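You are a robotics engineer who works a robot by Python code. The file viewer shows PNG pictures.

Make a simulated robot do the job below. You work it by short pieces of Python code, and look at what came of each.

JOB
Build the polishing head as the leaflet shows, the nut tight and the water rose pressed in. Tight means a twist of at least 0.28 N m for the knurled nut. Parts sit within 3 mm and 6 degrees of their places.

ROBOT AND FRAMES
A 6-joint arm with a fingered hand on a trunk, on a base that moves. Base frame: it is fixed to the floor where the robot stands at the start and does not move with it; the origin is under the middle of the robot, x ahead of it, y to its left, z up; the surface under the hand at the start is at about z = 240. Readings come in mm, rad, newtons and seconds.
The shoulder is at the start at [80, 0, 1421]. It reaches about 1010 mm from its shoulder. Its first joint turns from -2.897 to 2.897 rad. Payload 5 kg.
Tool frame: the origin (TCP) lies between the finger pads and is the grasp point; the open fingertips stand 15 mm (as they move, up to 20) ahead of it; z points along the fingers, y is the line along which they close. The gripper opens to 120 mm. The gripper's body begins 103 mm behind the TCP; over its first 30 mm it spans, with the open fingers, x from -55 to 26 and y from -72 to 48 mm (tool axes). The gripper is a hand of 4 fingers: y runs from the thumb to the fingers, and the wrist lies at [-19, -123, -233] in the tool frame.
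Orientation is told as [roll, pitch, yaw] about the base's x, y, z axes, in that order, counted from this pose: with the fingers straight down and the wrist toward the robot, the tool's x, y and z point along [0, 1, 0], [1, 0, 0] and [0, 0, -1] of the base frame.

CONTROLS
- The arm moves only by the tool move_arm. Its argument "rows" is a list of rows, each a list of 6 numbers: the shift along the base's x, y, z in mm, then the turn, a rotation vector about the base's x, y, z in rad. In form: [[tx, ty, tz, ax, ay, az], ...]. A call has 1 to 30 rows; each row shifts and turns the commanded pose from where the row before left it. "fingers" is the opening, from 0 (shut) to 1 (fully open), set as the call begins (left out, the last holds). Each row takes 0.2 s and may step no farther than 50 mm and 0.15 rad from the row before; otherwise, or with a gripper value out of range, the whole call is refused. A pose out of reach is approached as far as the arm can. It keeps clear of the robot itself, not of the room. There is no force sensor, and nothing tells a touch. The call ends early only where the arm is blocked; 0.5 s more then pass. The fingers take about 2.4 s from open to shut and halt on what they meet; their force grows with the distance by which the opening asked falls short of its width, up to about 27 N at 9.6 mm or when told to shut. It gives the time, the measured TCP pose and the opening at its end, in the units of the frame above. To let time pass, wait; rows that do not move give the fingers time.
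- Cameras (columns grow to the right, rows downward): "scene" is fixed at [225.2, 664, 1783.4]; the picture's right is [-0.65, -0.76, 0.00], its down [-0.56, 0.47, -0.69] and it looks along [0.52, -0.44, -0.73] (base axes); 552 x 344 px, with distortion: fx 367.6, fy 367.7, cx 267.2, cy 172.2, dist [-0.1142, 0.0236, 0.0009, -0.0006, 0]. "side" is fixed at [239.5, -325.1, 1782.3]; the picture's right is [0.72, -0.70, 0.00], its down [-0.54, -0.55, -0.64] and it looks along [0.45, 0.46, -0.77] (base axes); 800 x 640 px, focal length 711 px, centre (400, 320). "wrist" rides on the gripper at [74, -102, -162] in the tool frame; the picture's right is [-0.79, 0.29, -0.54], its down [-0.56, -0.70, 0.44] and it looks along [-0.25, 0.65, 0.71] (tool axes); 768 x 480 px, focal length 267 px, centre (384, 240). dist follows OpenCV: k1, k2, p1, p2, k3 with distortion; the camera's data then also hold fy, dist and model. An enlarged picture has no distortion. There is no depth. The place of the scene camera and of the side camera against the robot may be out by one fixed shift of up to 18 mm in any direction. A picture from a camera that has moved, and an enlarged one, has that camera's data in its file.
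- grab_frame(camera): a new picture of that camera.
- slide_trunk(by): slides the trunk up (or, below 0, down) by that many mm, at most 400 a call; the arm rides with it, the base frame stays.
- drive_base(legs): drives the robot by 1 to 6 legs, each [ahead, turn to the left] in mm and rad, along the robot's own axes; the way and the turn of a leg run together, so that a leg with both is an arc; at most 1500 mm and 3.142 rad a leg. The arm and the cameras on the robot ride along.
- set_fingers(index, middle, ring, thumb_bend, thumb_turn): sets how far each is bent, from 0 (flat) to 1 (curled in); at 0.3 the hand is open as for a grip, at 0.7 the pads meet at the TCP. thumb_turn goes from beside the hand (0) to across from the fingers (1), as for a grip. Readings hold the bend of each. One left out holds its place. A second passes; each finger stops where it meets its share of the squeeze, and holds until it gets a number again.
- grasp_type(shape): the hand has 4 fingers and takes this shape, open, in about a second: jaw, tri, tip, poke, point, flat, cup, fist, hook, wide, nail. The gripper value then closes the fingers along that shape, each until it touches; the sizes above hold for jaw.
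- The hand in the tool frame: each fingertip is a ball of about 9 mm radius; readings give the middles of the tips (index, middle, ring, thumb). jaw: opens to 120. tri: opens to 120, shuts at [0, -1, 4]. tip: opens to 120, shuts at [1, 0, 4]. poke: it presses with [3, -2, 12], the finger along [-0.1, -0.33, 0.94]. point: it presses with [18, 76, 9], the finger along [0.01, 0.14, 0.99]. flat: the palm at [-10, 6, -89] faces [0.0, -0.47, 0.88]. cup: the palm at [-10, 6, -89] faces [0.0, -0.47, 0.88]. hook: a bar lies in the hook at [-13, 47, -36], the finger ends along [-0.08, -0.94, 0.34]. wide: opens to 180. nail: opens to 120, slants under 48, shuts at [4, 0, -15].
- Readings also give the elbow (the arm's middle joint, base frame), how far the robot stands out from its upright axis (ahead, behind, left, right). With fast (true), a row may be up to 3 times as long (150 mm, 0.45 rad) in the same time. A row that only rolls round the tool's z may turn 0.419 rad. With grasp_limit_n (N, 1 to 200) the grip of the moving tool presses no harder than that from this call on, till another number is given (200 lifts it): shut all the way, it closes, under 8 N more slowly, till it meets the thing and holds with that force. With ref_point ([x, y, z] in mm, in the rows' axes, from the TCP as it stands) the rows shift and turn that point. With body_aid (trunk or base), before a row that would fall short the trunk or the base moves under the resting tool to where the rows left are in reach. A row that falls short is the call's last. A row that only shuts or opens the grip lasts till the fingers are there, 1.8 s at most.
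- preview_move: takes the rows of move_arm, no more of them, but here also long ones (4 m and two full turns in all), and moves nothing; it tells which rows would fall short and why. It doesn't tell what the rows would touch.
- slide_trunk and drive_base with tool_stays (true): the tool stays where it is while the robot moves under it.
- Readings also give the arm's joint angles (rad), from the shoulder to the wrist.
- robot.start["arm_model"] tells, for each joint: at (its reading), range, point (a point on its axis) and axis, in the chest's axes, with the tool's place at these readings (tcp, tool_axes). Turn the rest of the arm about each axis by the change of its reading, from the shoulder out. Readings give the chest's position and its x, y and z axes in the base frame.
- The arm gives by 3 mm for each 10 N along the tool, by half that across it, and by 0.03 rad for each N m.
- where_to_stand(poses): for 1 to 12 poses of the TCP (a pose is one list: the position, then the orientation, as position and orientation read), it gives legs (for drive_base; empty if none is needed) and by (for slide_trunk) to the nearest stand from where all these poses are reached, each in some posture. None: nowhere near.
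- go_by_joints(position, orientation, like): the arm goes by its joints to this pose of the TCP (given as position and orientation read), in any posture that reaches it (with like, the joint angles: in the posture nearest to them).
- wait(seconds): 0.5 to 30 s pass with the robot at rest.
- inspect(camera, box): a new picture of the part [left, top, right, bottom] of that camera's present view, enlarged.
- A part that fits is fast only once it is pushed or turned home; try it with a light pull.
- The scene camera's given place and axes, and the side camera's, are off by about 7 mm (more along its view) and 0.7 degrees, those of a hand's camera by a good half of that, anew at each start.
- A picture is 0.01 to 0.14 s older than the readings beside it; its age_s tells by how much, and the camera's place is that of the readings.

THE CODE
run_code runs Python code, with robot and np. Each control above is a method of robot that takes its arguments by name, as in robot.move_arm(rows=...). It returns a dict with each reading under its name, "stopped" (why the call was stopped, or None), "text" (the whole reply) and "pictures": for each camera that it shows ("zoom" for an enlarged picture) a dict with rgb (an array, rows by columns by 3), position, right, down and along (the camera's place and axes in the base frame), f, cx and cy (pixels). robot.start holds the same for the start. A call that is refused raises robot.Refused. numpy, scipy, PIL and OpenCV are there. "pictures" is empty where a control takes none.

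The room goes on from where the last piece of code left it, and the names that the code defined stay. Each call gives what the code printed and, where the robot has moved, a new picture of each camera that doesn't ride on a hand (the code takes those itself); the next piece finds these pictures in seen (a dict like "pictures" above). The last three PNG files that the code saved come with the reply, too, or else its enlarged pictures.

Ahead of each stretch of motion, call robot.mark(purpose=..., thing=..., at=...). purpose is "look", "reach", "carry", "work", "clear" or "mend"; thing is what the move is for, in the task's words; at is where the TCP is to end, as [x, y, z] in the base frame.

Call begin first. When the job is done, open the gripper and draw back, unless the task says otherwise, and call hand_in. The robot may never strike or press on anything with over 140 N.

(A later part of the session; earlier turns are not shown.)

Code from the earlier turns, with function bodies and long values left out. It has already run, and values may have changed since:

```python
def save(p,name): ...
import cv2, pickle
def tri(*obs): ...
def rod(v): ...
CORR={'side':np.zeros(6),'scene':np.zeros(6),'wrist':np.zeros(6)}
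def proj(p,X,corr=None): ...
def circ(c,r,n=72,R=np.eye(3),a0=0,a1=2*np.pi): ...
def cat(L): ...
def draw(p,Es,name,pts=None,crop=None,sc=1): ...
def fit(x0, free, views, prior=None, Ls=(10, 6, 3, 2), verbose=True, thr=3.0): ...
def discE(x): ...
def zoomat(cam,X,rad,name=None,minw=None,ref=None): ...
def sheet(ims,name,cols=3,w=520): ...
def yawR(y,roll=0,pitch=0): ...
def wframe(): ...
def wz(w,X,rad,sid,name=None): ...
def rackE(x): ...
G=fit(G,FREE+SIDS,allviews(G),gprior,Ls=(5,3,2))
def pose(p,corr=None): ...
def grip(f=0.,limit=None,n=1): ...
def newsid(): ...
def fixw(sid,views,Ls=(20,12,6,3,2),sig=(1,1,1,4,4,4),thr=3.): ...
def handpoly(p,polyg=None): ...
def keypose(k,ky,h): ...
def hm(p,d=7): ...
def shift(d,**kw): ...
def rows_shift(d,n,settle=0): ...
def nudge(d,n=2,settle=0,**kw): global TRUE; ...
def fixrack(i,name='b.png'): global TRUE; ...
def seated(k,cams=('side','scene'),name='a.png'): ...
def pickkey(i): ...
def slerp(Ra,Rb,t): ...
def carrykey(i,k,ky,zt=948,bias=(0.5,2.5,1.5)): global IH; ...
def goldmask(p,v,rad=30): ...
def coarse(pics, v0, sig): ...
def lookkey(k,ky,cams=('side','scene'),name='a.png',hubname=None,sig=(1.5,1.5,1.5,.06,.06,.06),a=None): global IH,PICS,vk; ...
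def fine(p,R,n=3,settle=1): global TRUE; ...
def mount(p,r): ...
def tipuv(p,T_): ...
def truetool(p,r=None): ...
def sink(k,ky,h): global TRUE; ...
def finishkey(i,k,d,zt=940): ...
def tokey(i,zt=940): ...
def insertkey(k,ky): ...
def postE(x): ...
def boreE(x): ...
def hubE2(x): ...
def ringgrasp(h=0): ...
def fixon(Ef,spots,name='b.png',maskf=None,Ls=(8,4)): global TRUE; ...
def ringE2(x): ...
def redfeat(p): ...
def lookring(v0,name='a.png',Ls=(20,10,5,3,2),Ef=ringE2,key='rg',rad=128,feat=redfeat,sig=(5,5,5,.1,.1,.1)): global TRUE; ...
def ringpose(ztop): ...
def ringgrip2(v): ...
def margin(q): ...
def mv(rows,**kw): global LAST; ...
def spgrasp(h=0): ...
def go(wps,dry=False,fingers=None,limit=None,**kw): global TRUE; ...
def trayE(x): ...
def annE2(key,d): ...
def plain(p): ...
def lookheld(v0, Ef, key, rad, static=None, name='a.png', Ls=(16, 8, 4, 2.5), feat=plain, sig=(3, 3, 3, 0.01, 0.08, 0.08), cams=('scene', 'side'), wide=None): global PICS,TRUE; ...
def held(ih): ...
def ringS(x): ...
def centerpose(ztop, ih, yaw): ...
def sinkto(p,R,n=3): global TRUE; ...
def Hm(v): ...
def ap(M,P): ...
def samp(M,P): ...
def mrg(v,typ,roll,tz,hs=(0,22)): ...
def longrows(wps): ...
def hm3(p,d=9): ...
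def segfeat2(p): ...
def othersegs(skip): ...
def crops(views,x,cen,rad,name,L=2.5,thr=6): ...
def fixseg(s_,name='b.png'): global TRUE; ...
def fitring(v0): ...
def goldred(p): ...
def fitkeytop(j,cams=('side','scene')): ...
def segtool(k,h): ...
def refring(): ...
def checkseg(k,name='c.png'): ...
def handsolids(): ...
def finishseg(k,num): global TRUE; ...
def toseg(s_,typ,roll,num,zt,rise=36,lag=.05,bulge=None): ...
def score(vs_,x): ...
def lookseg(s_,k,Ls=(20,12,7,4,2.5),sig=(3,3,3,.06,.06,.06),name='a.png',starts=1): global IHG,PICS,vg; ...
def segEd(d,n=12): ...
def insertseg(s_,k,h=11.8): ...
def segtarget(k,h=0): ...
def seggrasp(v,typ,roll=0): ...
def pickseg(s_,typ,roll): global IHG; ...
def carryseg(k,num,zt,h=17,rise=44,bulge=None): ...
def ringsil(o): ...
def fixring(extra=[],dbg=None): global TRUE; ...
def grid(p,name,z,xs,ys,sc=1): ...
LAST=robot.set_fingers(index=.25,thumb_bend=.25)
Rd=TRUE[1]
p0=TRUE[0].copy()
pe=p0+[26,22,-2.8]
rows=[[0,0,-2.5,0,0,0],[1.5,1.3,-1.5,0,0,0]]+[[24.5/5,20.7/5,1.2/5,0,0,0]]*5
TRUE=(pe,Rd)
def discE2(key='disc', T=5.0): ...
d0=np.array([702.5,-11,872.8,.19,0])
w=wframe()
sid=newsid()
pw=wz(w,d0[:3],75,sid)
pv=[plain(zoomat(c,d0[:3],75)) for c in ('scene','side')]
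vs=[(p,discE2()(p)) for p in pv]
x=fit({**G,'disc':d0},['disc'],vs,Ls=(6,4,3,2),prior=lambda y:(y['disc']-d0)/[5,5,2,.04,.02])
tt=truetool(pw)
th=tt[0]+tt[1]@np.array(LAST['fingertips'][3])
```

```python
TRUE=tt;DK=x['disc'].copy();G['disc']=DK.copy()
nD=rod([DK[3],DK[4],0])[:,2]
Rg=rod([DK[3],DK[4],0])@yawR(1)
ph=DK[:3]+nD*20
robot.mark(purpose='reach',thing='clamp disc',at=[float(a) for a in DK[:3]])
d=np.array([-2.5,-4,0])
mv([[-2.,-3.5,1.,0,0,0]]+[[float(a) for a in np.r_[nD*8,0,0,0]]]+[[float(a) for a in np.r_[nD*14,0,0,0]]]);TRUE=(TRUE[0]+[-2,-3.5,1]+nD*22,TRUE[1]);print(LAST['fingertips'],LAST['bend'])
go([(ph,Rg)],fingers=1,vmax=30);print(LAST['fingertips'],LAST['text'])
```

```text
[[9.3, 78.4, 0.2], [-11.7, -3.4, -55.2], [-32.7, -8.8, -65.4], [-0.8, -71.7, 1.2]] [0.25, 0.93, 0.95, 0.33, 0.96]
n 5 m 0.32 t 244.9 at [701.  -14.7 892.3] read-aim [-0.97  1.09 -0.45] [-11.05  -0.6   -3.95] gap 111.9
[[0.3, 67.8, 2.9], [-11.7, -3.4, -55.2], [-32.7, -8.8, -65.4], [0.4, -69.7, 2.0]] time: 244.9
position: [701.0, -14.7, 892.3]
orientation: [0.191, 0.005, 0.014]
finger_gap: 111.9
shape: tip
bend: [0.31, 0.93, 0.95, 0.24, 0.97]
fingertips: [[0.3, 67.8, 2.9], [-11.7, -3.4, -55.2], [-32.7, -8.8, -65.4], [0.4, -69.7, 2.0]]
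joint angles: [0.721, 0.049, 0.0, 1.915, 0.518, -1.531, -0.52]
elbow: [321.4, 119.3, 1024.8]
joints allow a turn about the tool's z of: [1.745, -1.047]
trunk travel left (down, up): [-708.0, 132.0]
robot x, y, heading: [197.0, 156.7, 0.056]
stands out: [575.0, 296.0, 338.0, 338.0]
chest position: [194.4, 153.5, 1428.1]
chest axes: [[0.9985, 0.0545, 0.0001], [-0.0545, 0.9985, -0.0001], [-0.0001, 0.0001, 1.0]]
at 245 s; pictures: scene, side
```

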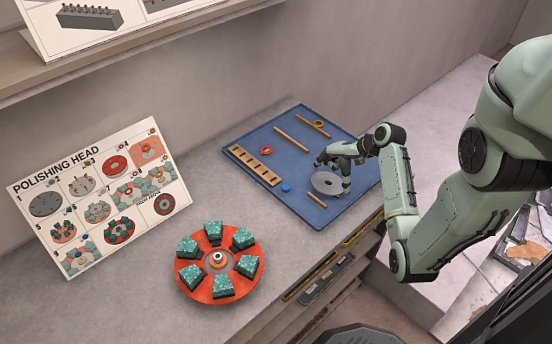

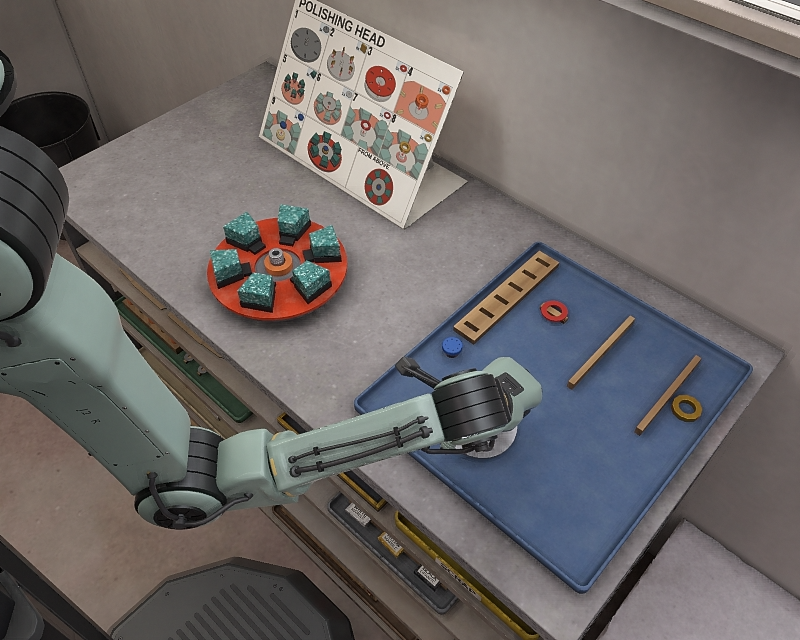

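```python
r=robot.grab_frame(camera='wrist');print(r.get('fingertips'),r.get('finger_gap'),r.get('position'),r.get('time'))
w=r['pictures']['wrist'];sid=newsid();pw=wz(w,DK[:3],80,sid);pw['mask']=hm(pw,11)&handpoly(pw)
pv=[plain(zoomat(c,DK[:3],75)) for c in ('scene','side')]
vs=[(p,discE2()(p)) for p in pv];d0=DK.copy()
x=fit({**G,'disc':d0},['disc'],vs,Ls=(8,4,3,2),prior=lambda y:(y['disc']-d0)/[5,5,1,.02,.02]);print(x['disc'])
fixw(sid,[(pw,lambda y:discE(x))],Ls=(16,8,4,2));tt=truetool(pw);print(tt[0],tt[0]-TRUE[0],cv2.Rodrigues(tt[1]@TRUE[1].T)[0].ravel()*1000)
tips=[tt[0]+tt[1]@np.array(LAST['fingertips'][i]) for i in (0,3)];print(tips)
sheet([draw(p,[f(x)]+[circ(t,9,16,pose(p)[0].T) for t in tips],None) for p,f in vs],'a.png',cols=2,w=700)
draw(pw,[discE(x)]+[circ(t,9,20,pose(pw)[0].T) for t in tips],'b.png');
```

```text
None None None None
fit [(110, 0.08), (43, 0.22)]
[702.58 -12.34 873.21   0.2    0.01]
fit [(43, 0.08)]
wrist offset [-0.53 -0.51 -0.47 -1.42  0.28 -1.49]
[701.11 -16.08 892.35] [-0.86 -0.29 -0.4 ] [-3.8  -5.1  -6.63]
[array([768.9 , -14.45, 889.54]), array([631.41, -16.09, 890.5 ])]
at 247 s; pictures: a.png, b.png
```

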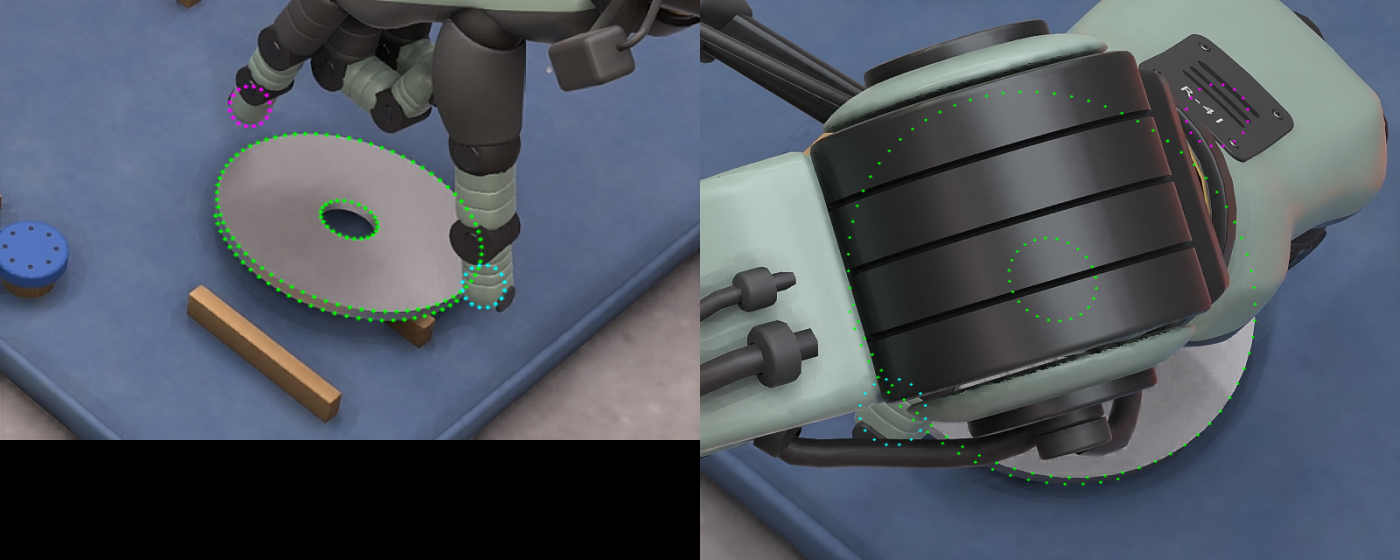

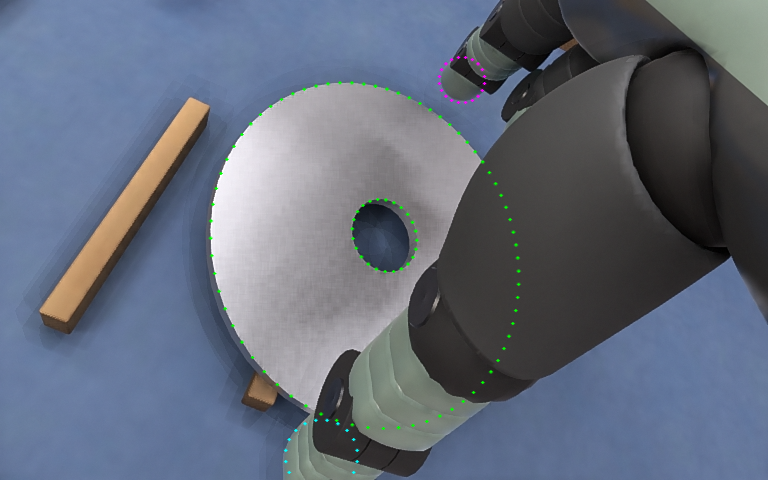

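```python
TRUE=tt;DK=x['disc'].copy();G['disc']=DK.copy();RD=rod([DK[3],DK[4],0]);nD=RD[:,2]
ft=np.array(LAST['fingertips'],float);mid=(ft[0]+ft[3])/2
Rg=RD@yawR(1);ax=Rg@(ft[0]-ft[3]);ax/=np.linalg.norm(ax);want=ax-nD*(ax@nD);want/=np.linalg.norm(want);Rg=rod(np.cross(ax,want))@Rg
pg=DK[:3]-nD*2.8-Rg@mid;print(pg,pg-TRUE[0])
rv=cv2.Rodrigues(Rg@TRUE[1].T)[0].ravel();d=pg-TRUE[0];dn=d@nD;lat=d-nD*dn
rows=[np.r_[lat+nD*dn*.25,rv],np.r_[nD*dn*.3,0,0,0],np.r_[nD*dn*.22,0,0,0],np.r_[nD*dn*.15,0,0,0],np.r_[nD*dn*.08,0,0,0]]
mv([[float(a) for a in r_] for r_ in rows]);TRUE=(pg,Rg);print(LAST['position'],LAST['fingertips'],LAST['finger_gap'],LAST['time'])
def seedisc(d0,sig=(5,5,1,.02,.02)):
    w=wframe();sid=newsid();pw=wz(w,d0[:3],80,sid);pw['mask']=hm(pw,11)&handpoly(pw)
    pv=[plain(zoomat(c,d0[:3],75)) for c in ('scene','side')]
    vs=[(p,discE2()(p)) for p in pv]
    x=fit({**G,'disc':d0},['disc'],vs[:1],Ls=(8,4,3,2),prior=lambda y:(y['disc']-d0)/sig);print('disc',x['disc'])
    fixw(sid,[(pw,lambda y:discE(x))],Ls=(16,8,4,2));tt=truetool(pw);print(tt[0],'true-aim',tt[0]-TRUE[0],cv2.Rodrigues(tt[1]@TRUE[1].T)[0].ravel()*1000)
    tips=[tt[0]+tt[1]@np.array(LAST['fingertips'][i]) for i in (0,3)];Rr=rod([*x['disc'][3:5],0]);print('tips in disc frame',[Rr.T@(t-x['disc'][:3]) for t in tips])
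    sheet([draw(p,[f(x)]+[circ(t,9,16,pose(p)[0].T) for t in tips],None) for p,f in vs[:1]]+[draw(pw,[discE(x)]+[circ(t,9,20,pose(pw)[0].T) for t in tips],None)],'a.png',cols=2,w=760)
    return x['disc'],tt
dk,tt=seedisc(DK)
```

```text
[703.52 -12.6  872.79] [  2.4    3.48 -19.56]
[704.3, -10.9, 874.1] [[0.3, 67.8, 2.9], [-11.7, -3.4, -55.2], [-32.7, -8.8, -65.4], [0.4, -69.7, 2.0]] 111.9 250.7
fit [(94, 0.07)]
disc [702.46 -12.31 873.3    0.2    0.01]
fit [(38, 0.13)]
wrist offset [-0.35  0.29 -0.28 -0.35  0.96  0.19]
[703.64 -10.62 872.92] true-aim [0.13 1.98 0.13] [ 2.21  0.79 -4.53]
tips in disc frame [array([69.  ,  2.77, -3.1 ]), array([-68.49,   1.09,  -3.19])]
at 251 s; pictures: scene, side, a.png
```

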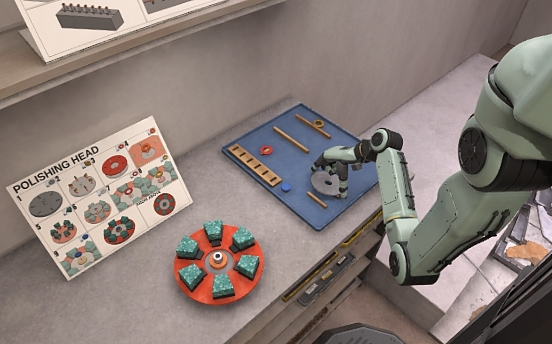

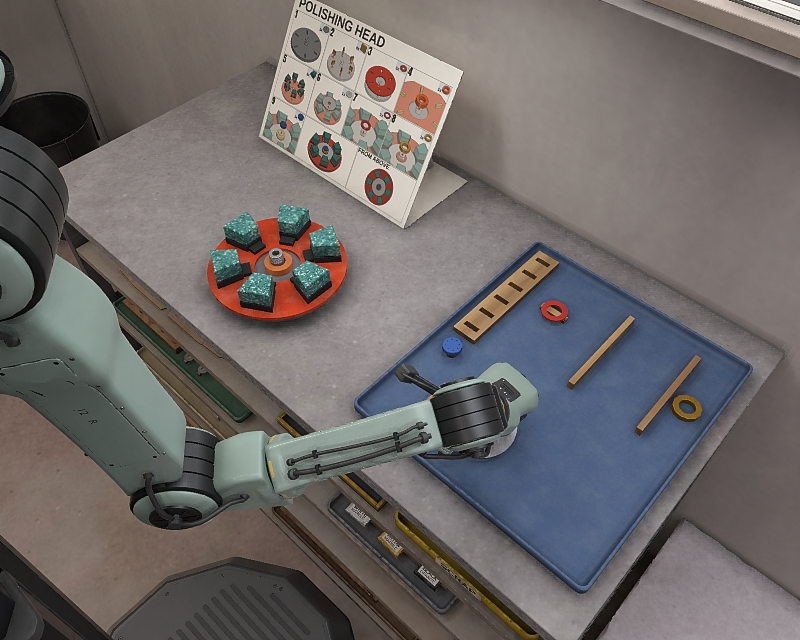

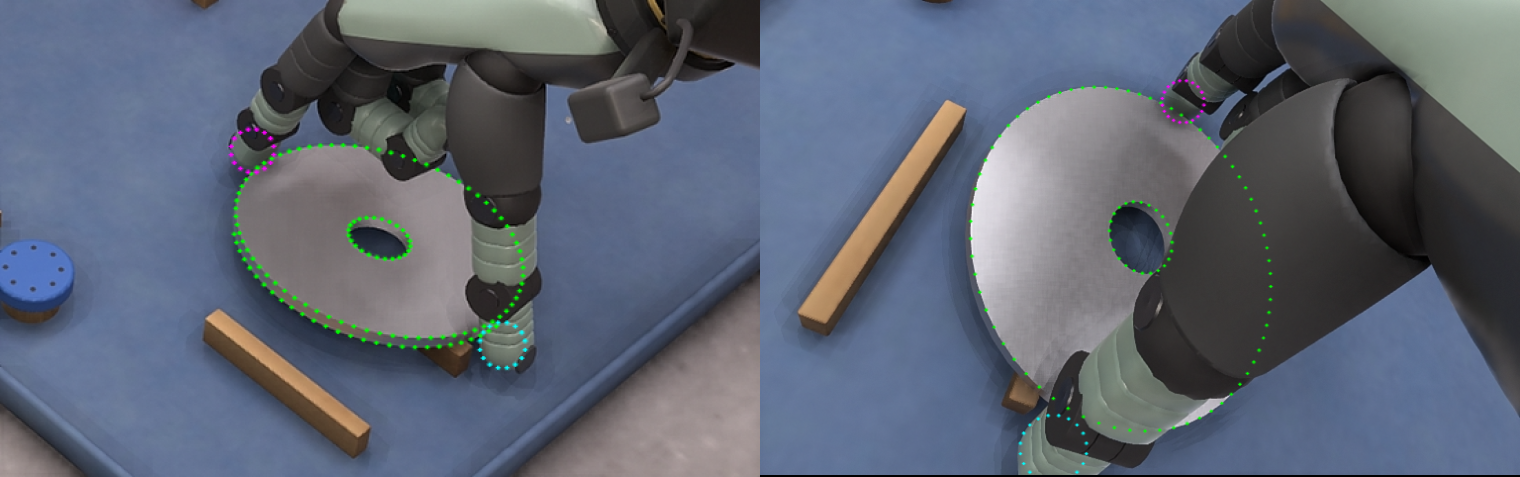

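```python
TRUE=tt;DK=dk.copy();RD=rod([DK[3],DK[4],0]);nD=RD[:,2]
nudge(RD@np.array([-.2,-1.8,0]),1)
grip(0,25,2)
dk,tt=seedisc(DK)
```

```text
t 253.6 read [702.2, -13.5, 873.9] aim [703.44 -12.38 872.57] [0.3, 67.8, 2.9] [0.4, -69.7, 2.0]
grip t 255.0 gap 116.1 [[0.6, 58.2, 6.0], [-12.1, -4.0, -66.8], [-33.0, -7.0, -73.6], [0.4, -69.7, 2.0]] [704.7, -13.8, 876.1]
fit [(96, 0.05)]
disc [699.66 -12.96 873.25   0.2    0.03]
fit [(40, 0.11)]
wrist offset [-0.7  -0.44  0.16 -1.13 -0.68 -1.53]
[704.94 -13.91 875.39] true-aim [ 1.49 -1.53  2.81] [-3.02 -9.79 -1.43]
tips in disc frame [array([63.57,  0.98, -1.54]), array([-64.37,  -1.16,  -2.01])]
at 255 s; pictures: scene, side, a.png
```

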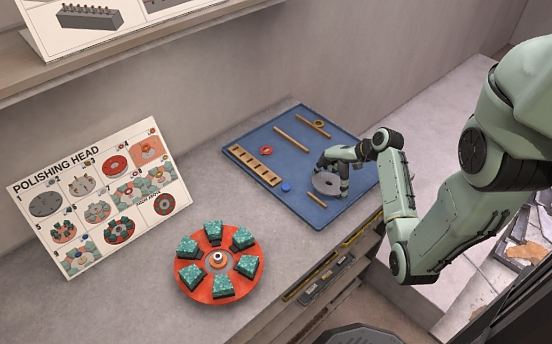

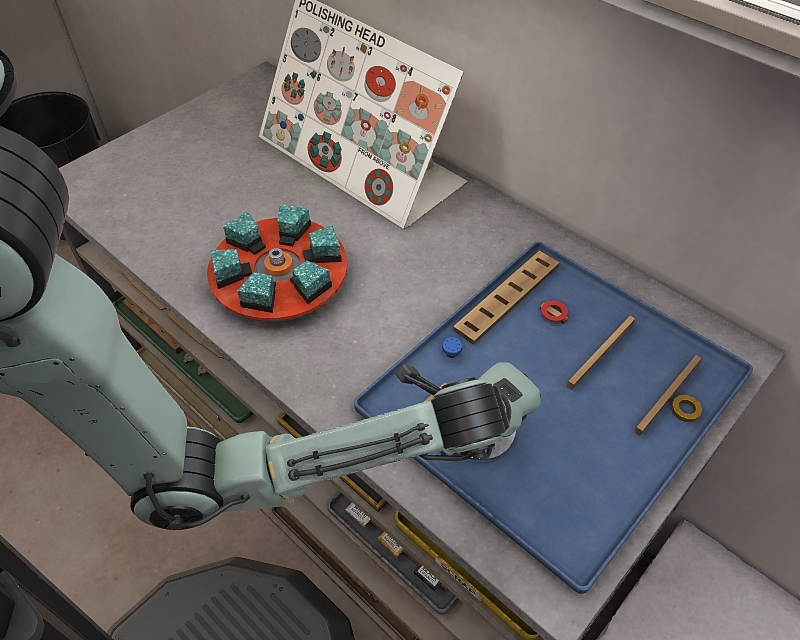

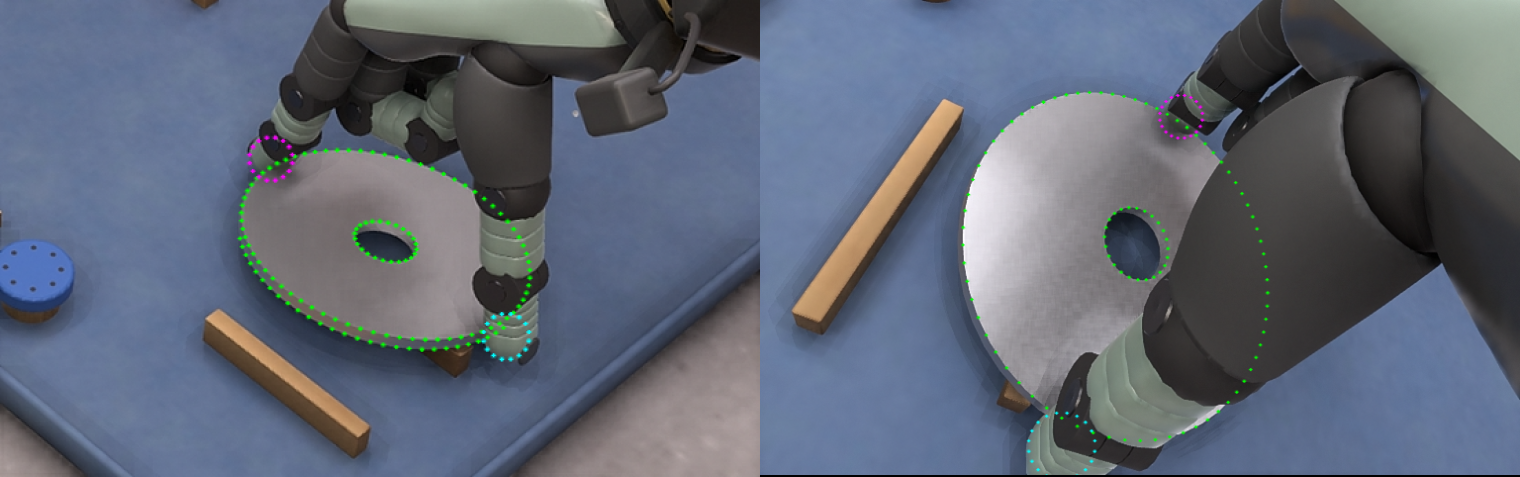

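```python
TRUE=(TRUE[0]+[.5,-1.2,0.5],TRUE[1]);ih0=(tt[1].T@(dk[:3]-tt[0]),tt[1].T@rod([dk[3],dk[4],0]));print(ih0[0])
robot.mark(purpose='carry',thing='clamp disc',at=[680.25,436.5,899.])
mv([[0,0,4.,0,0,0],[0,0,6.,0,0,0],[0,0,8.,0,0,0],[0,0,8.,0,0,0]]);TRUE=(TRUE[0]+[0,0,26],TRUE[1]);print(LAST['position'],LAST['fingertips'],LAST['finger_gap'],LAST['time'])
def heldDisc(ih,sig=(4,4,4,.1,.05),cams=('scene','side'),static=None,name='a.png'):
    global TRUE
    c=TRUE[0]+TRUE[1]@ih[0];n=(TRUE[1]@ih[1])[:,2];d0=np.r_[c,np.cross([0,0,1],n)[:2]]
    if static is None:
        w=wframe();sid=newsid();CORR[sid]=np.array([-.4,0,-.3,0,0,0])
    else: w,sid=static
    pw=wz(w,d0[:3],80,sid);pw['mask']=hm(pw,11)&handpoly(pw)
    vs=[(pw,discE2()(pw))]+[(p,discE2()(p)) for p in [plain(zoomat(c_,d0[:3],75)) for c_ in cams]]
    x=fit({**G,'disc':d0},['disc'],vs,Ls=(20,12,8,4,3,2),prior=lambda y:(y['disc']-d0)/sig);v=x['disc'];tt=truetool(pw)
    ih2=(tt[1].T@(v[:3]-tt[0]),tt[1].T@rod([v[3],v[4],0]));print('disc',v[:3],np.degrees(v[3:]),'tool',tt[0],'in hand',ih2[0],'normal',ih2[1][:,2])
    sheet([draw(p,[f(x)],None) for p,f in vs],name,cols=len(vs),w=600)
    return v,tt,ih2
v,tt,ih=heldDisc(ih0,cams=('scene',))
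```

```text
[ 0.58 -5.29  2.24]
[703.9, -14.4, 897.2] [[0.3, 27.0, 7.6], [-12.7, -2.8, -70.4], [-32.2, -5.5, -78.1], [0.4, -19.4, 3.8]] 11.4 256.3
fit [(18, 0.37), (19, 0.8)]
disc [702.62  -9.79 901.44] [10.26 -1.76] tool [703.51 -12.68 896.86] in hand [ 3.75 -0.84 -3.91] normal [ 0.02 -0.04 -1.  ]
at 256 s; pictures: scene, side, a.png
```

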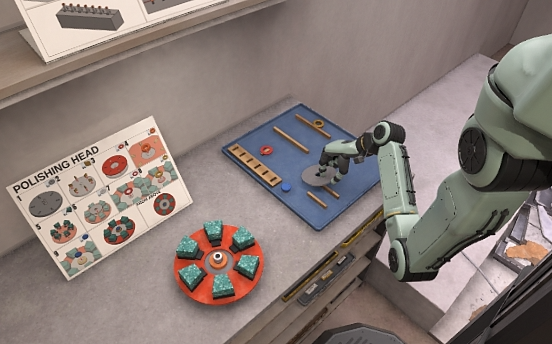

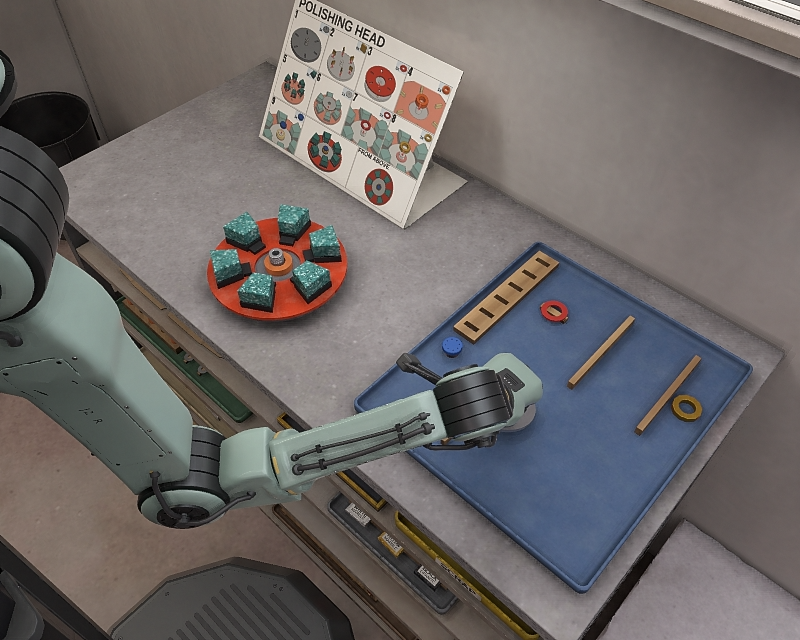

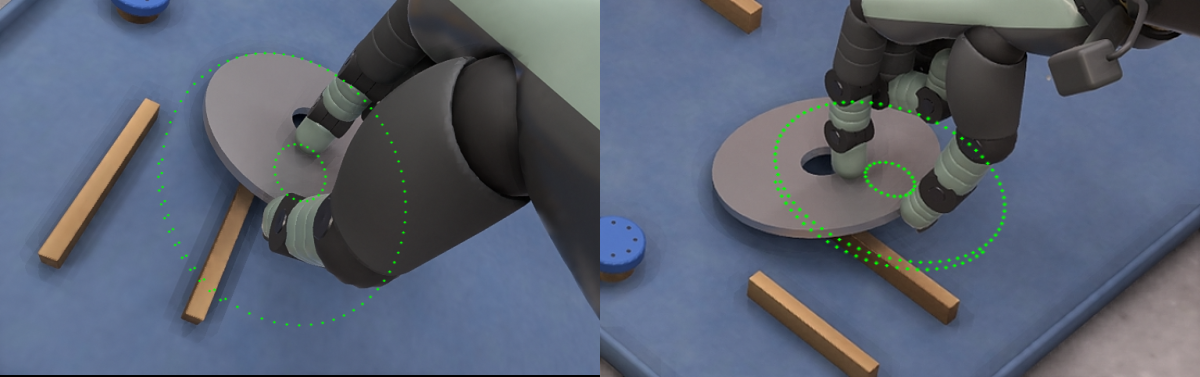

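```python
w=wframe();save(w,'b.png')
a=zoomat('scene',[745,-15,870],95,'c.png');b=zoomat('side',[745,-15,870],95,'a.png')
print(LAST['text'])
```

```text
time: 256.3
position: [703.9, -14.4, 897.2]
orientation: [0.197, 0.005, 0.022]
finger_gap: 11.4
shape: tip
bend: [0.54, 1.0, 1.0, 0.64, 1.0]
fingertips: [[0.3, 27.0, 7.6], [-12.7, -2.8, -70.4], [-32.2, -5.5, -78.1], [0.4, -19.4, 3.8]]
joint angles: [0.714, 0.058, 0.0, 1.916, 0.522, -1.539, -0.513]
elbow: [324.4, 120.1, 1024.1]
joints allow a turn about the tool's z of: [1.745, -1.047]
trunk travel left (down, up): [-708.0, 132.0]
robot x, y, heading: [197.0, 156.7, 0.056]
stands out: [551.0, 296.0, 338.0, 338.0]
chest position: [194.8, 153.3, 1428.1]
chest axes: [[0.9985, 0.0546, -0.0002], [-0.0546, 0.9985, 0.0001], [0.0002, -0.0001, 1.0]]
at 256 s; pictures: b.png, c.png, a.png
```

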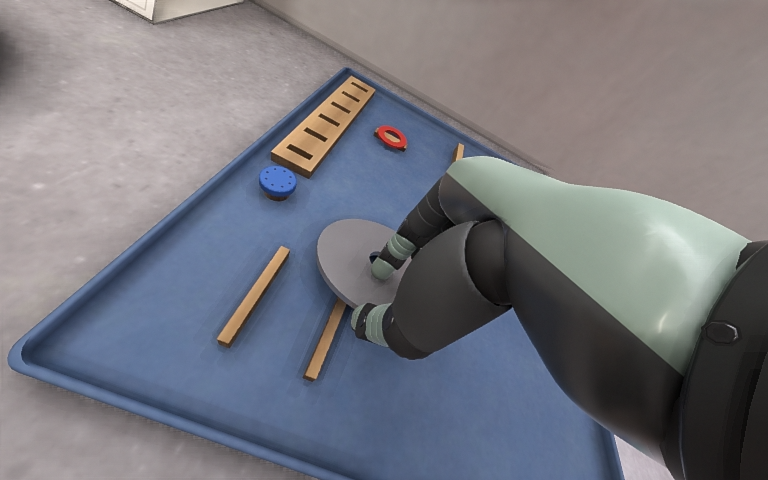

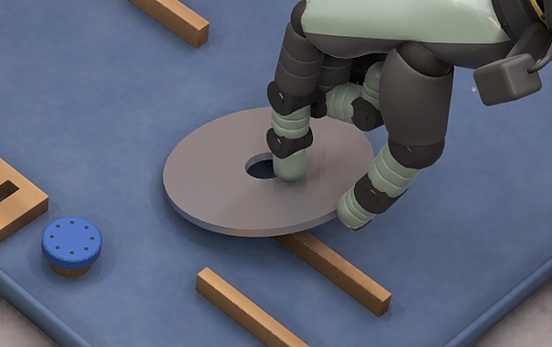

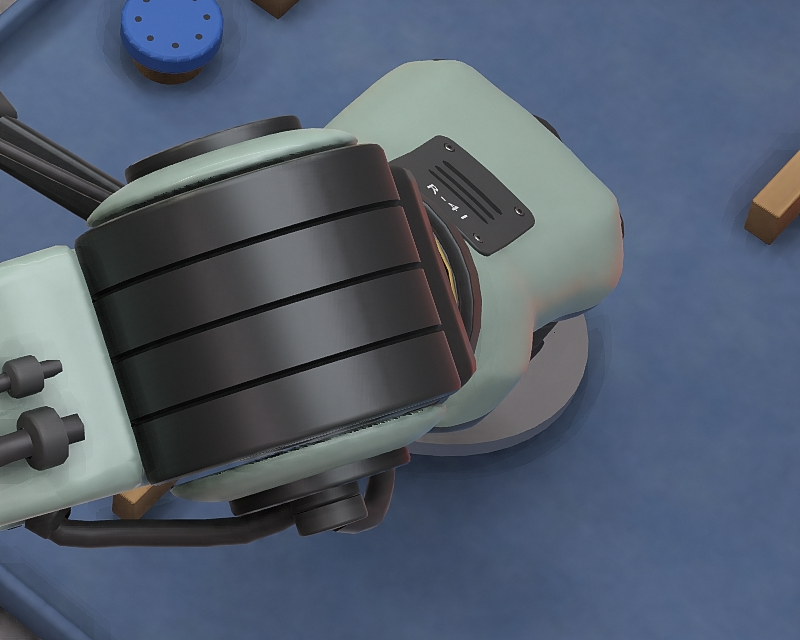

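```python
w=wframe();sid=newsid()
ps=[wz(w,G['rack'][:3],130,sid)]
for p in ps: p['mask']=hm(p,11)&handpoly(p)
fixw(sid,[(ps[0],rackE)],Ls=(8,4,2));tt=truetool(ps[0]);print(tt[0])
pw=wz(w,[745,-15,875],80,sid);pw['mask']=hm(pw,11)&handpoly(pw)
w['id']=sid;w['cam']='wrist'
X,e=tri((a,(266,166)),(w,(377,259)));print(X,e)
d0=np.r_[X,0.0,0.25]
pv=[plain(zoomat(c,d0[:3],75)) for c in ('scene','side')]
vs=[(p,discE2()(p)) for p in [pw]+pv]
x=fit({**G,'disc':d0},['disc'],vs[:2],Ls=(30,20,12,8,4,3,2),prior=lambda y:(y['disc']-d0)/[5,5,5,.2,.2]);print(x['disc'],np.degrees(x['disc'][3:]))
tips=[tt[0]+tt[1]@np.array(LAST['fingertips'][i]) for i in (0,3)];Rr=rod([*x['disc'][3:5],0]);print(tips,'tips in disc frame',[Rr.T@(t-x['disc'][:3]) for t in tips])
sheet([draw(p,[f(x)]+[circ(t,9,16,pose(p)[0].T) for t in tips],None) for p,f in vs[:2]],'a.png',cols=2,w=760)
B=circ(x['disc'][:3]-Rr[:,2]*5,58.94,72,Rr)[0];print('lowest',B[B[:,2].argmin()],'highest',B[B[:,2].argmax()])
```

```text
fit [(76, 0.05)]
wrist offset [ 0.49  0.08 -0.73 -2.9   1.93  0.31]
[704.08 -13.07 896.33]
[741.79  -4.98 884.48] [0.6, 0.6]
fit [(49, 0.11), (85, 0.06)]
[745.89 -11.09 878.22  -0.02   0.29] [-1.11 16.43]
[array([731.  , -10.77, 888.8 ]), array([684.64, -12.33, 892.78])] tips in disc frame [array([-17.27,   0.16,   5.95]), array([-62.86,  -1.35,  -3.39])]
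lowest [800.95  -8.78 856.71] highest [688.   -13.59 890.13]
at 256 s; pictures: a.png
```

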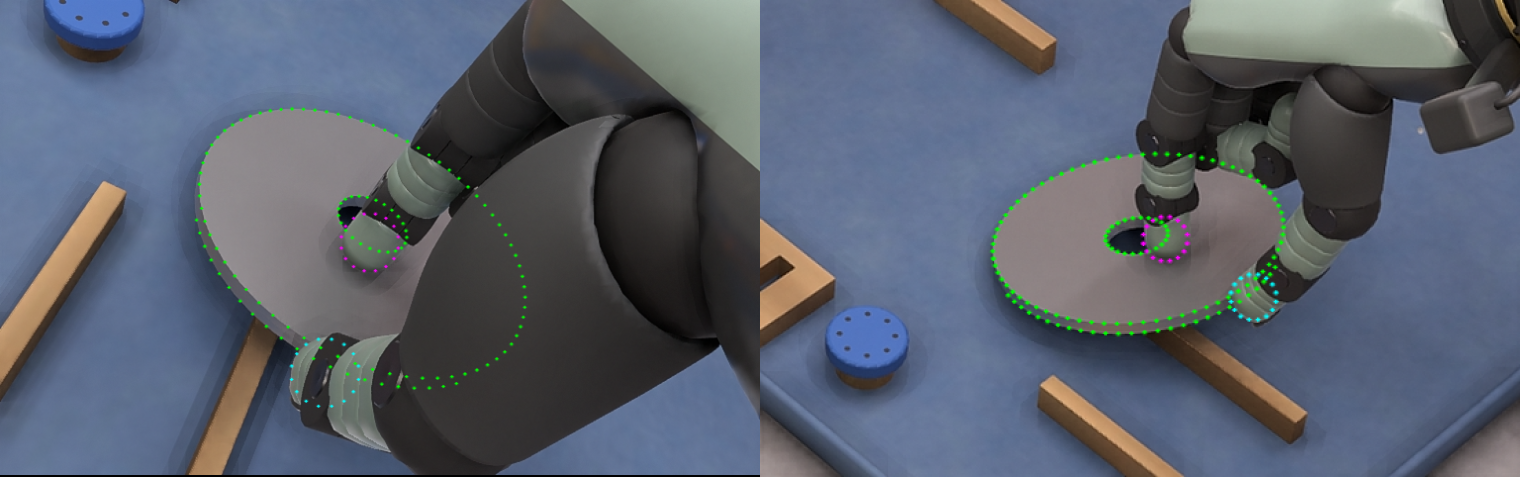

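```python
TRUE=tt
robot.mark(purpose='mend',thing='clamp disc',at=[711.,-13.,884.])
mv([[0,0,-6.,0,0,0],[0,0,-5.,0,0,0]],grasp_limit_n=8);TRUE=(TRUE[0]+[0,0,-11],TRUE[1]);print(LAST['position'],LAST['fingertips'],LAST['finger_gap'])
Rn=rod([np.radians(4.5),0,0])@rod([0,np.radians(2),0])@yawR(1);rv=cv2.Rodrigues(Rn@TRUE[1].T)[0].ravel();d=np.array([6.,0,0])
mv([[float(a) for a in np.r_[d,rv]/3]]*3+[[0]*6],fingers=.44);TRUE=(TRUE[0]+d,Rn);print(LAST['position'],LAST['fingertips'],LAST['finger_gap'],LAST['time'])
def seeD(d0,sig=(5,5,3,.1,.1),Ls=(30,20,12,8,4,3,2),name='a.png'):
    global TRUE
    w=wframe();sid=newsid();p=wz(w,G['rack'][:3],130,sid);p['mask']=hm(p,11)&handpoly(p)
    fixw(sid,[(p,rackE)],Ls=(8,4,2))
    pw=wz(w,d0[:3],80,sid);pw['mask']=hm(pw,11)&handpoly(pw)
    pv=[plain(zoomat(c,d0[:3],75)) for c in ('scene',)]
    vs=[(p_,discE2()(p_)) for p_ in [pw]+pv]
    x=fit({**G,'disc':d0},['disc'],vs,Ls=Ls,prior=lambda y:(y['disc']-d0)/sig);v=x['disc'];tt=truetool(pw)
    print('disc',v[:3],np.degrees(v[3:]),'tool',tt[0],'true-aim',tt[0]-TRUE[0],cv2.Rodrigues(tt[1]@TRUE[1].T)[0].ravel()*1000);TRUE=tt
    tips=[tt[0]+tt[1]@np.array(LAST['fingertips'][i]) for i in (0,3)];Rr=rod([*v[3:5],0]);print(tips,'tips in disc frame',[Rr.T@(t-v[:3]) for t in tips])
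    sheet([draw(p,[f(x)]+[circ(t,9,16,pose(p)[0].T) for t in tips],None) for p,f in vs[:2]],name,cols=2,w=760)
    B=circ(v[:3]-Rr[:,2]*5,58.94,72,Rr)[0];print('lowest',B[B[:,2].argmin()])
    return v,pw,pv[0]
dk,pw,pc=seeD(np.array([745,-11,871.5,.06,.15]))
```

```text
[703.3, -14.0, 887.6] [[2.6, 6.7, 3.6], [-12.7, -2.8, -70.4], [-32.2, -5.5, -78.1], [-0.2, -8.7, 0.5]] 9.0
[708.8, -13.8, 888.1] [[-1.1, 42.4, 3.8], [-11.1, -4.5, -55.6], [-32.7, -8.0, -66.1], [0.3, -36.8, 2.6]] 59.1 258.6
fit [(76, 0.04)]
wrist offset [ 0.47 -0.3  -0.32 -2.41 -0.06 -0.13]
fit [(11, 0.36), (29, 0.78)]
disc [731.75 -15.83 876.42] [ 6.93 22.6 ] tool [710.08 -13.58 887.63] true-aim [-0.  -0.5  2.3] [ 1.56 -2.23 -3.16]
[array([752.34, -13.65, 882.44]), array([673.21, -13.7 , 886.22])] tips in disc frame [array([16.76,  3.36, 13.15]), array([-57.75,   1.89, -13.72])]
lowest [781.32 -31.52 848.21]
at 259 s; pictures: scene, side, a.png
```

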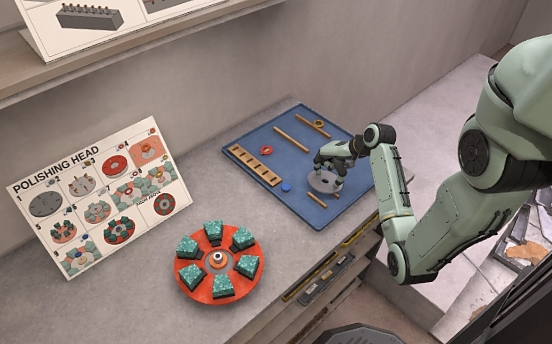

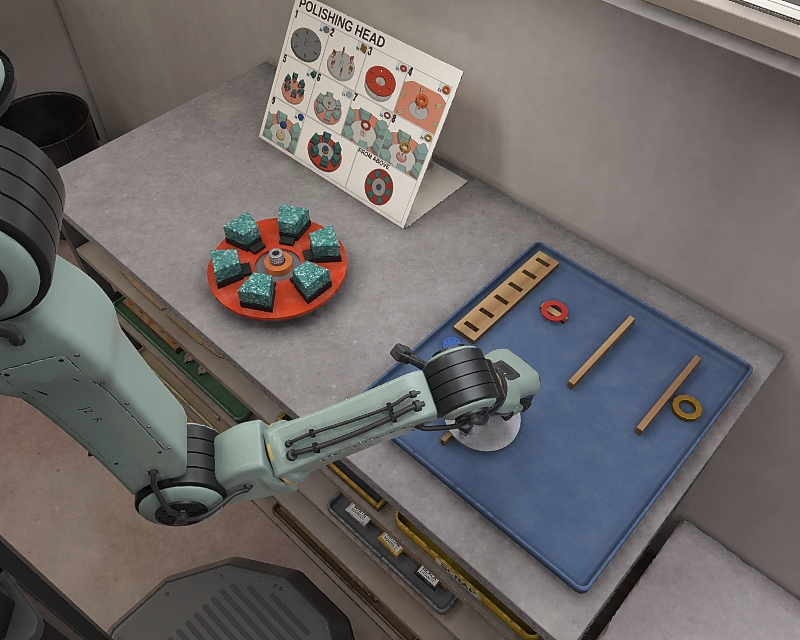

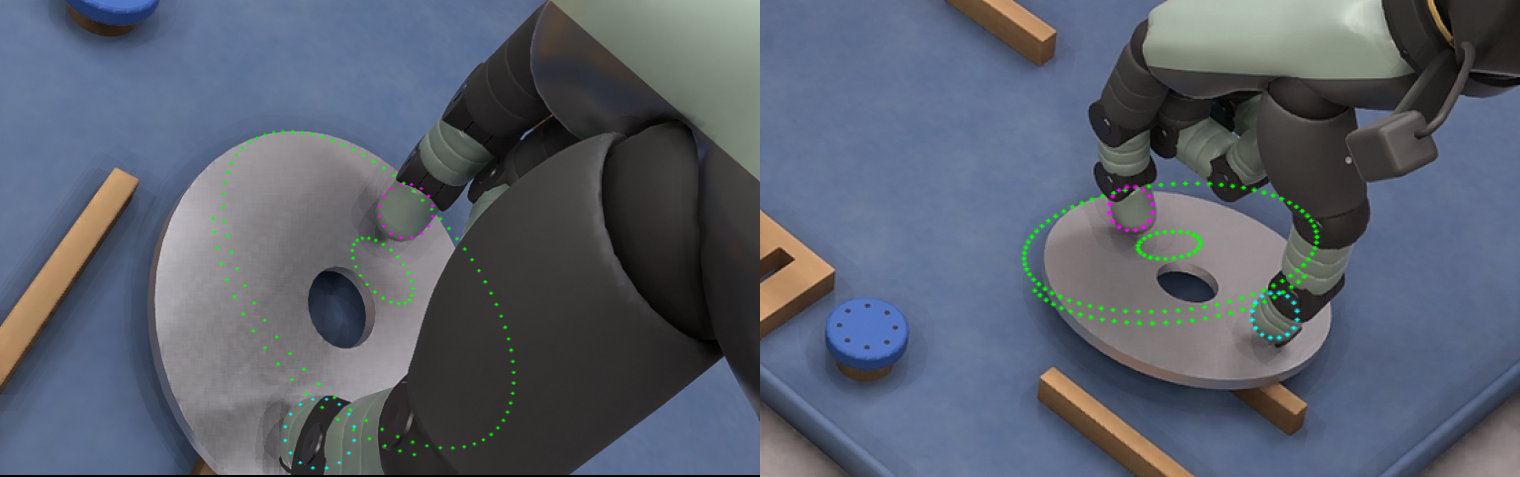

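```python
dk,pw,pc=seeD(np.array([716,-10,873.5,.2,.0]),Ls=(24,16,8,4,3,2))
print(LAST['text'])
```

```text
fit [(76, 0.04)]
wrist offset [ 0.42 -0.23 -0.35 -2.39 -0.12 -0.08]
fit [(68, 0.13), (110, 0.06)]
disc [714.45  -9.15 873.68] [11.59  1.38] tool [710.03 -13.49 887.61] true-aim [-0.04  0.08 -0.03] [ 0.02 -0.06  0.05]
[array([752.3 , -13.56, 882.41]), array([673.17, -13.62, 886.19])] tips in disc frame [array([37.62, -2.48, 10.34]), array([-41.58,  -1.96,  12.16])]
lowest [721.88 -65.37 856.86]
time: 258.6
position: [708.8, -13.8, 888.1]
orientation: [0.081, 0.032, 0.017]
finger_gap: 59.1
shape: tip
bend: [0.48, 0.93, 0.95, 0.52, 1.0]
fingertips: [[-1.1, 42.4, 3.8], [-11.1, -4.5, -55.6], [-32.7, -8.0, -66.1], [0.3, -36.8, 2.6]]
joint angles: [0.641, 0.042, 0.0, 1.934, 0.391, -1.489, -0.51]
elbow: [320.5, 125.8, 1024.1]
joints allow a turn about the tool's z of: [1.745, -1.222]
trunk travel left (down, up): [-708.0, 132.0]
robot x, y, heading: [197.0, 156.7, 0.056]
stands out: [573.0, 296.0, 338.0, 338.0]
chest position: [194.6, 153.2, 1428.1]
chest axes: [[0.9985, 0.0545, 0.0], [-0.0545, 0.9985, 0.0002], [0.0, -0.0002, 1.0]]
at 259 s; pictures: a.png
```

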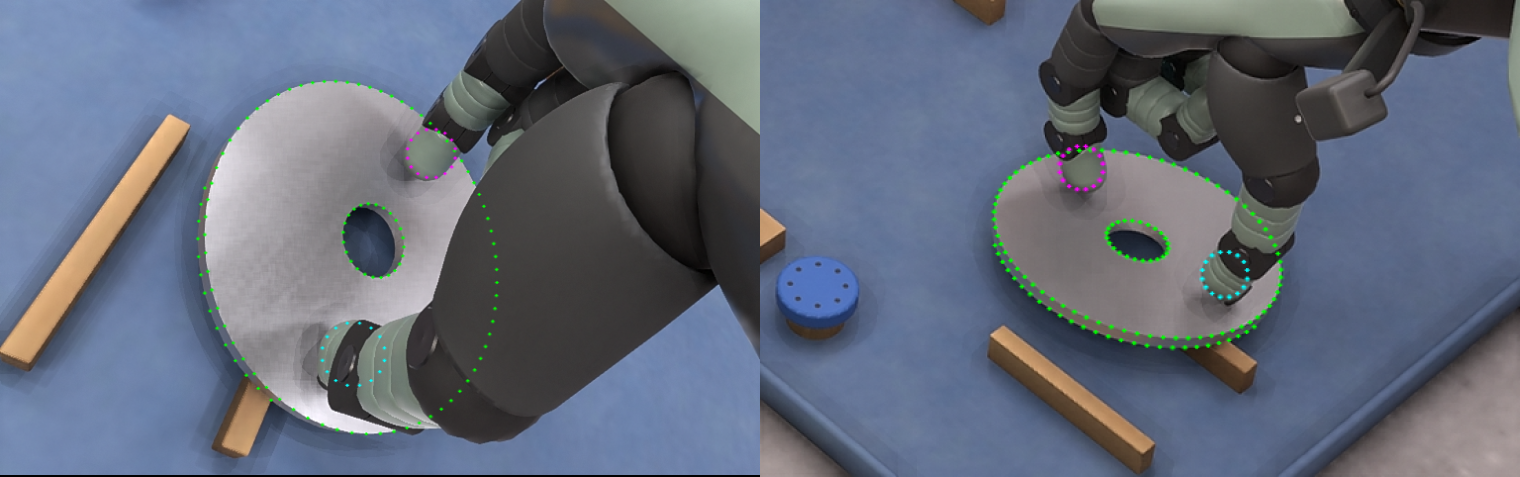

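```python
DK=dk.copy();G['disc']=DK.copy()
tips=[TRUE[0]+TRUE[1]@np.array(LAST['fingertips'][i]) for i in (0,3)]
w=wframe();sid=pw['id'];ims=[]
for t in tips:
    for p in [wz(w,t,25,sid),zoomat('scene',t,25)]:
        u=proj(p,t)[0];s_=p['f']/np.linalg.norm(pose(p)[1]-t)*30;H_,W_=p['rgb'].shape[:2]
        ims.append(draw(p,[circ(t,9,24,pose(p)[0].T)],None,crop=[int(max(0,u[0]-s_)),int(max(0,u[1]-s_*1.3)),int(min(W_,u[0]+s_)),int(min(H_,u[1]+s_*.7))],sc=2))
sheet(ims,'a.png',cols=4,w=400)
```

```text
at 259 s; pictures: a.png
```

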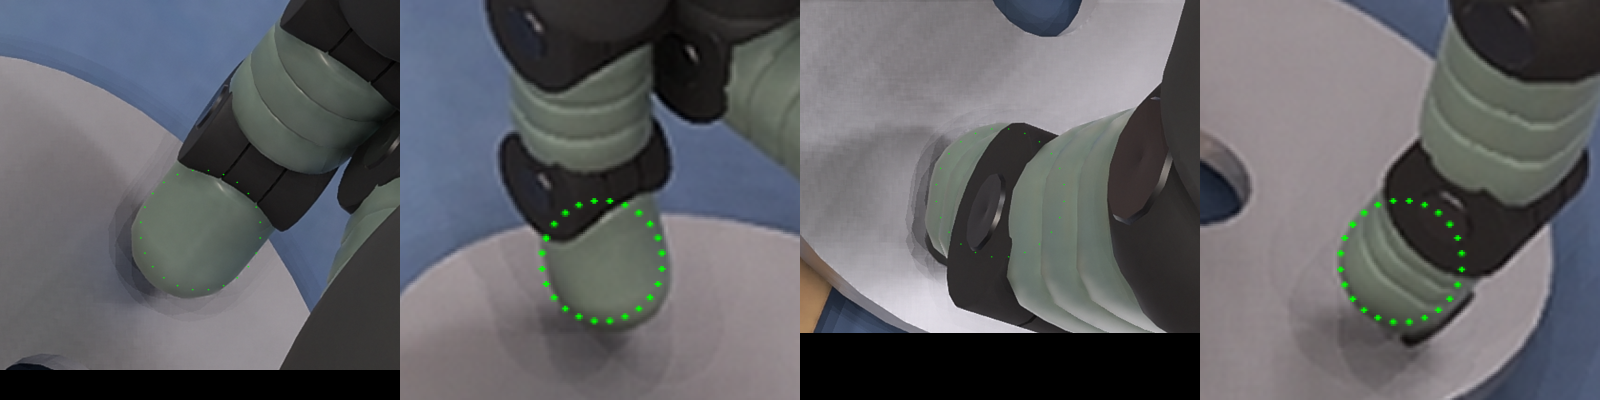

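```python
RD=rod([DK[3],DK[4],0]);nD=RD[:,2]
fi=np.array([-.5,41.3,4.8]);fth=np.array([.5,-36.5,3.5])
Rg=RD@yawR(4);ax=Rg@(fi-fth);ax/=np.linalg.norm(ax);want=ax-nD*(ax@nD);want/=np.linalg.norm(want);Rg=rod(np.cross(ax,want))@Rg
pg=DK[:3]-nD*3.8-want*1.5-Rg@fi;print(pg,pg+Rg@fth)
robot.mark(purpose='mend',thing='clamp disc',at=[float(a) for a in pg])
go([(TRUE[0]+[-8,0,4],slerp(TRUE[1],Rg,.3)),(pg+nD*17,Rg),(pg+nD*6,Rg)],vmax=14,blend=3)
dk,pw,pc=seeD(DK,Ls=(8,4,3,2))
```

```text
[671.66 -11.74 874.51] [635.18 -13.   870.94]
n 6 m 0.26 t 260.6 at [672.5 -12.7 879.9] read-aim [ 0.7   0.24 -0.48] [-2.31  0.44 -2.45] gap 54.7
fit [(76, 0.05)]
wrist offset [-0.94 -1.19 -1.34 -5.14  1.12 -0.14]
fit [(50, 0.27), (95, 0.2)]
disc [714.67  -9.21 873.51] [11.65  0.78] tool [672.98 -12.72 880.9 ] true-aim [1.17 0.22 0.52] [-5.97  1.69 -2.78]
[array([708.85,  -9.3 , 875.57]), array([636.21, -14.3 , 878.24])] tips in disc frame [array([-5.85,  0.32,  1.96]), array([-78.53,  -4.13,   4.61])]
lowest [717.1  -65.87 856.69]
at 261 s; pictures: scene, side, a.png
```

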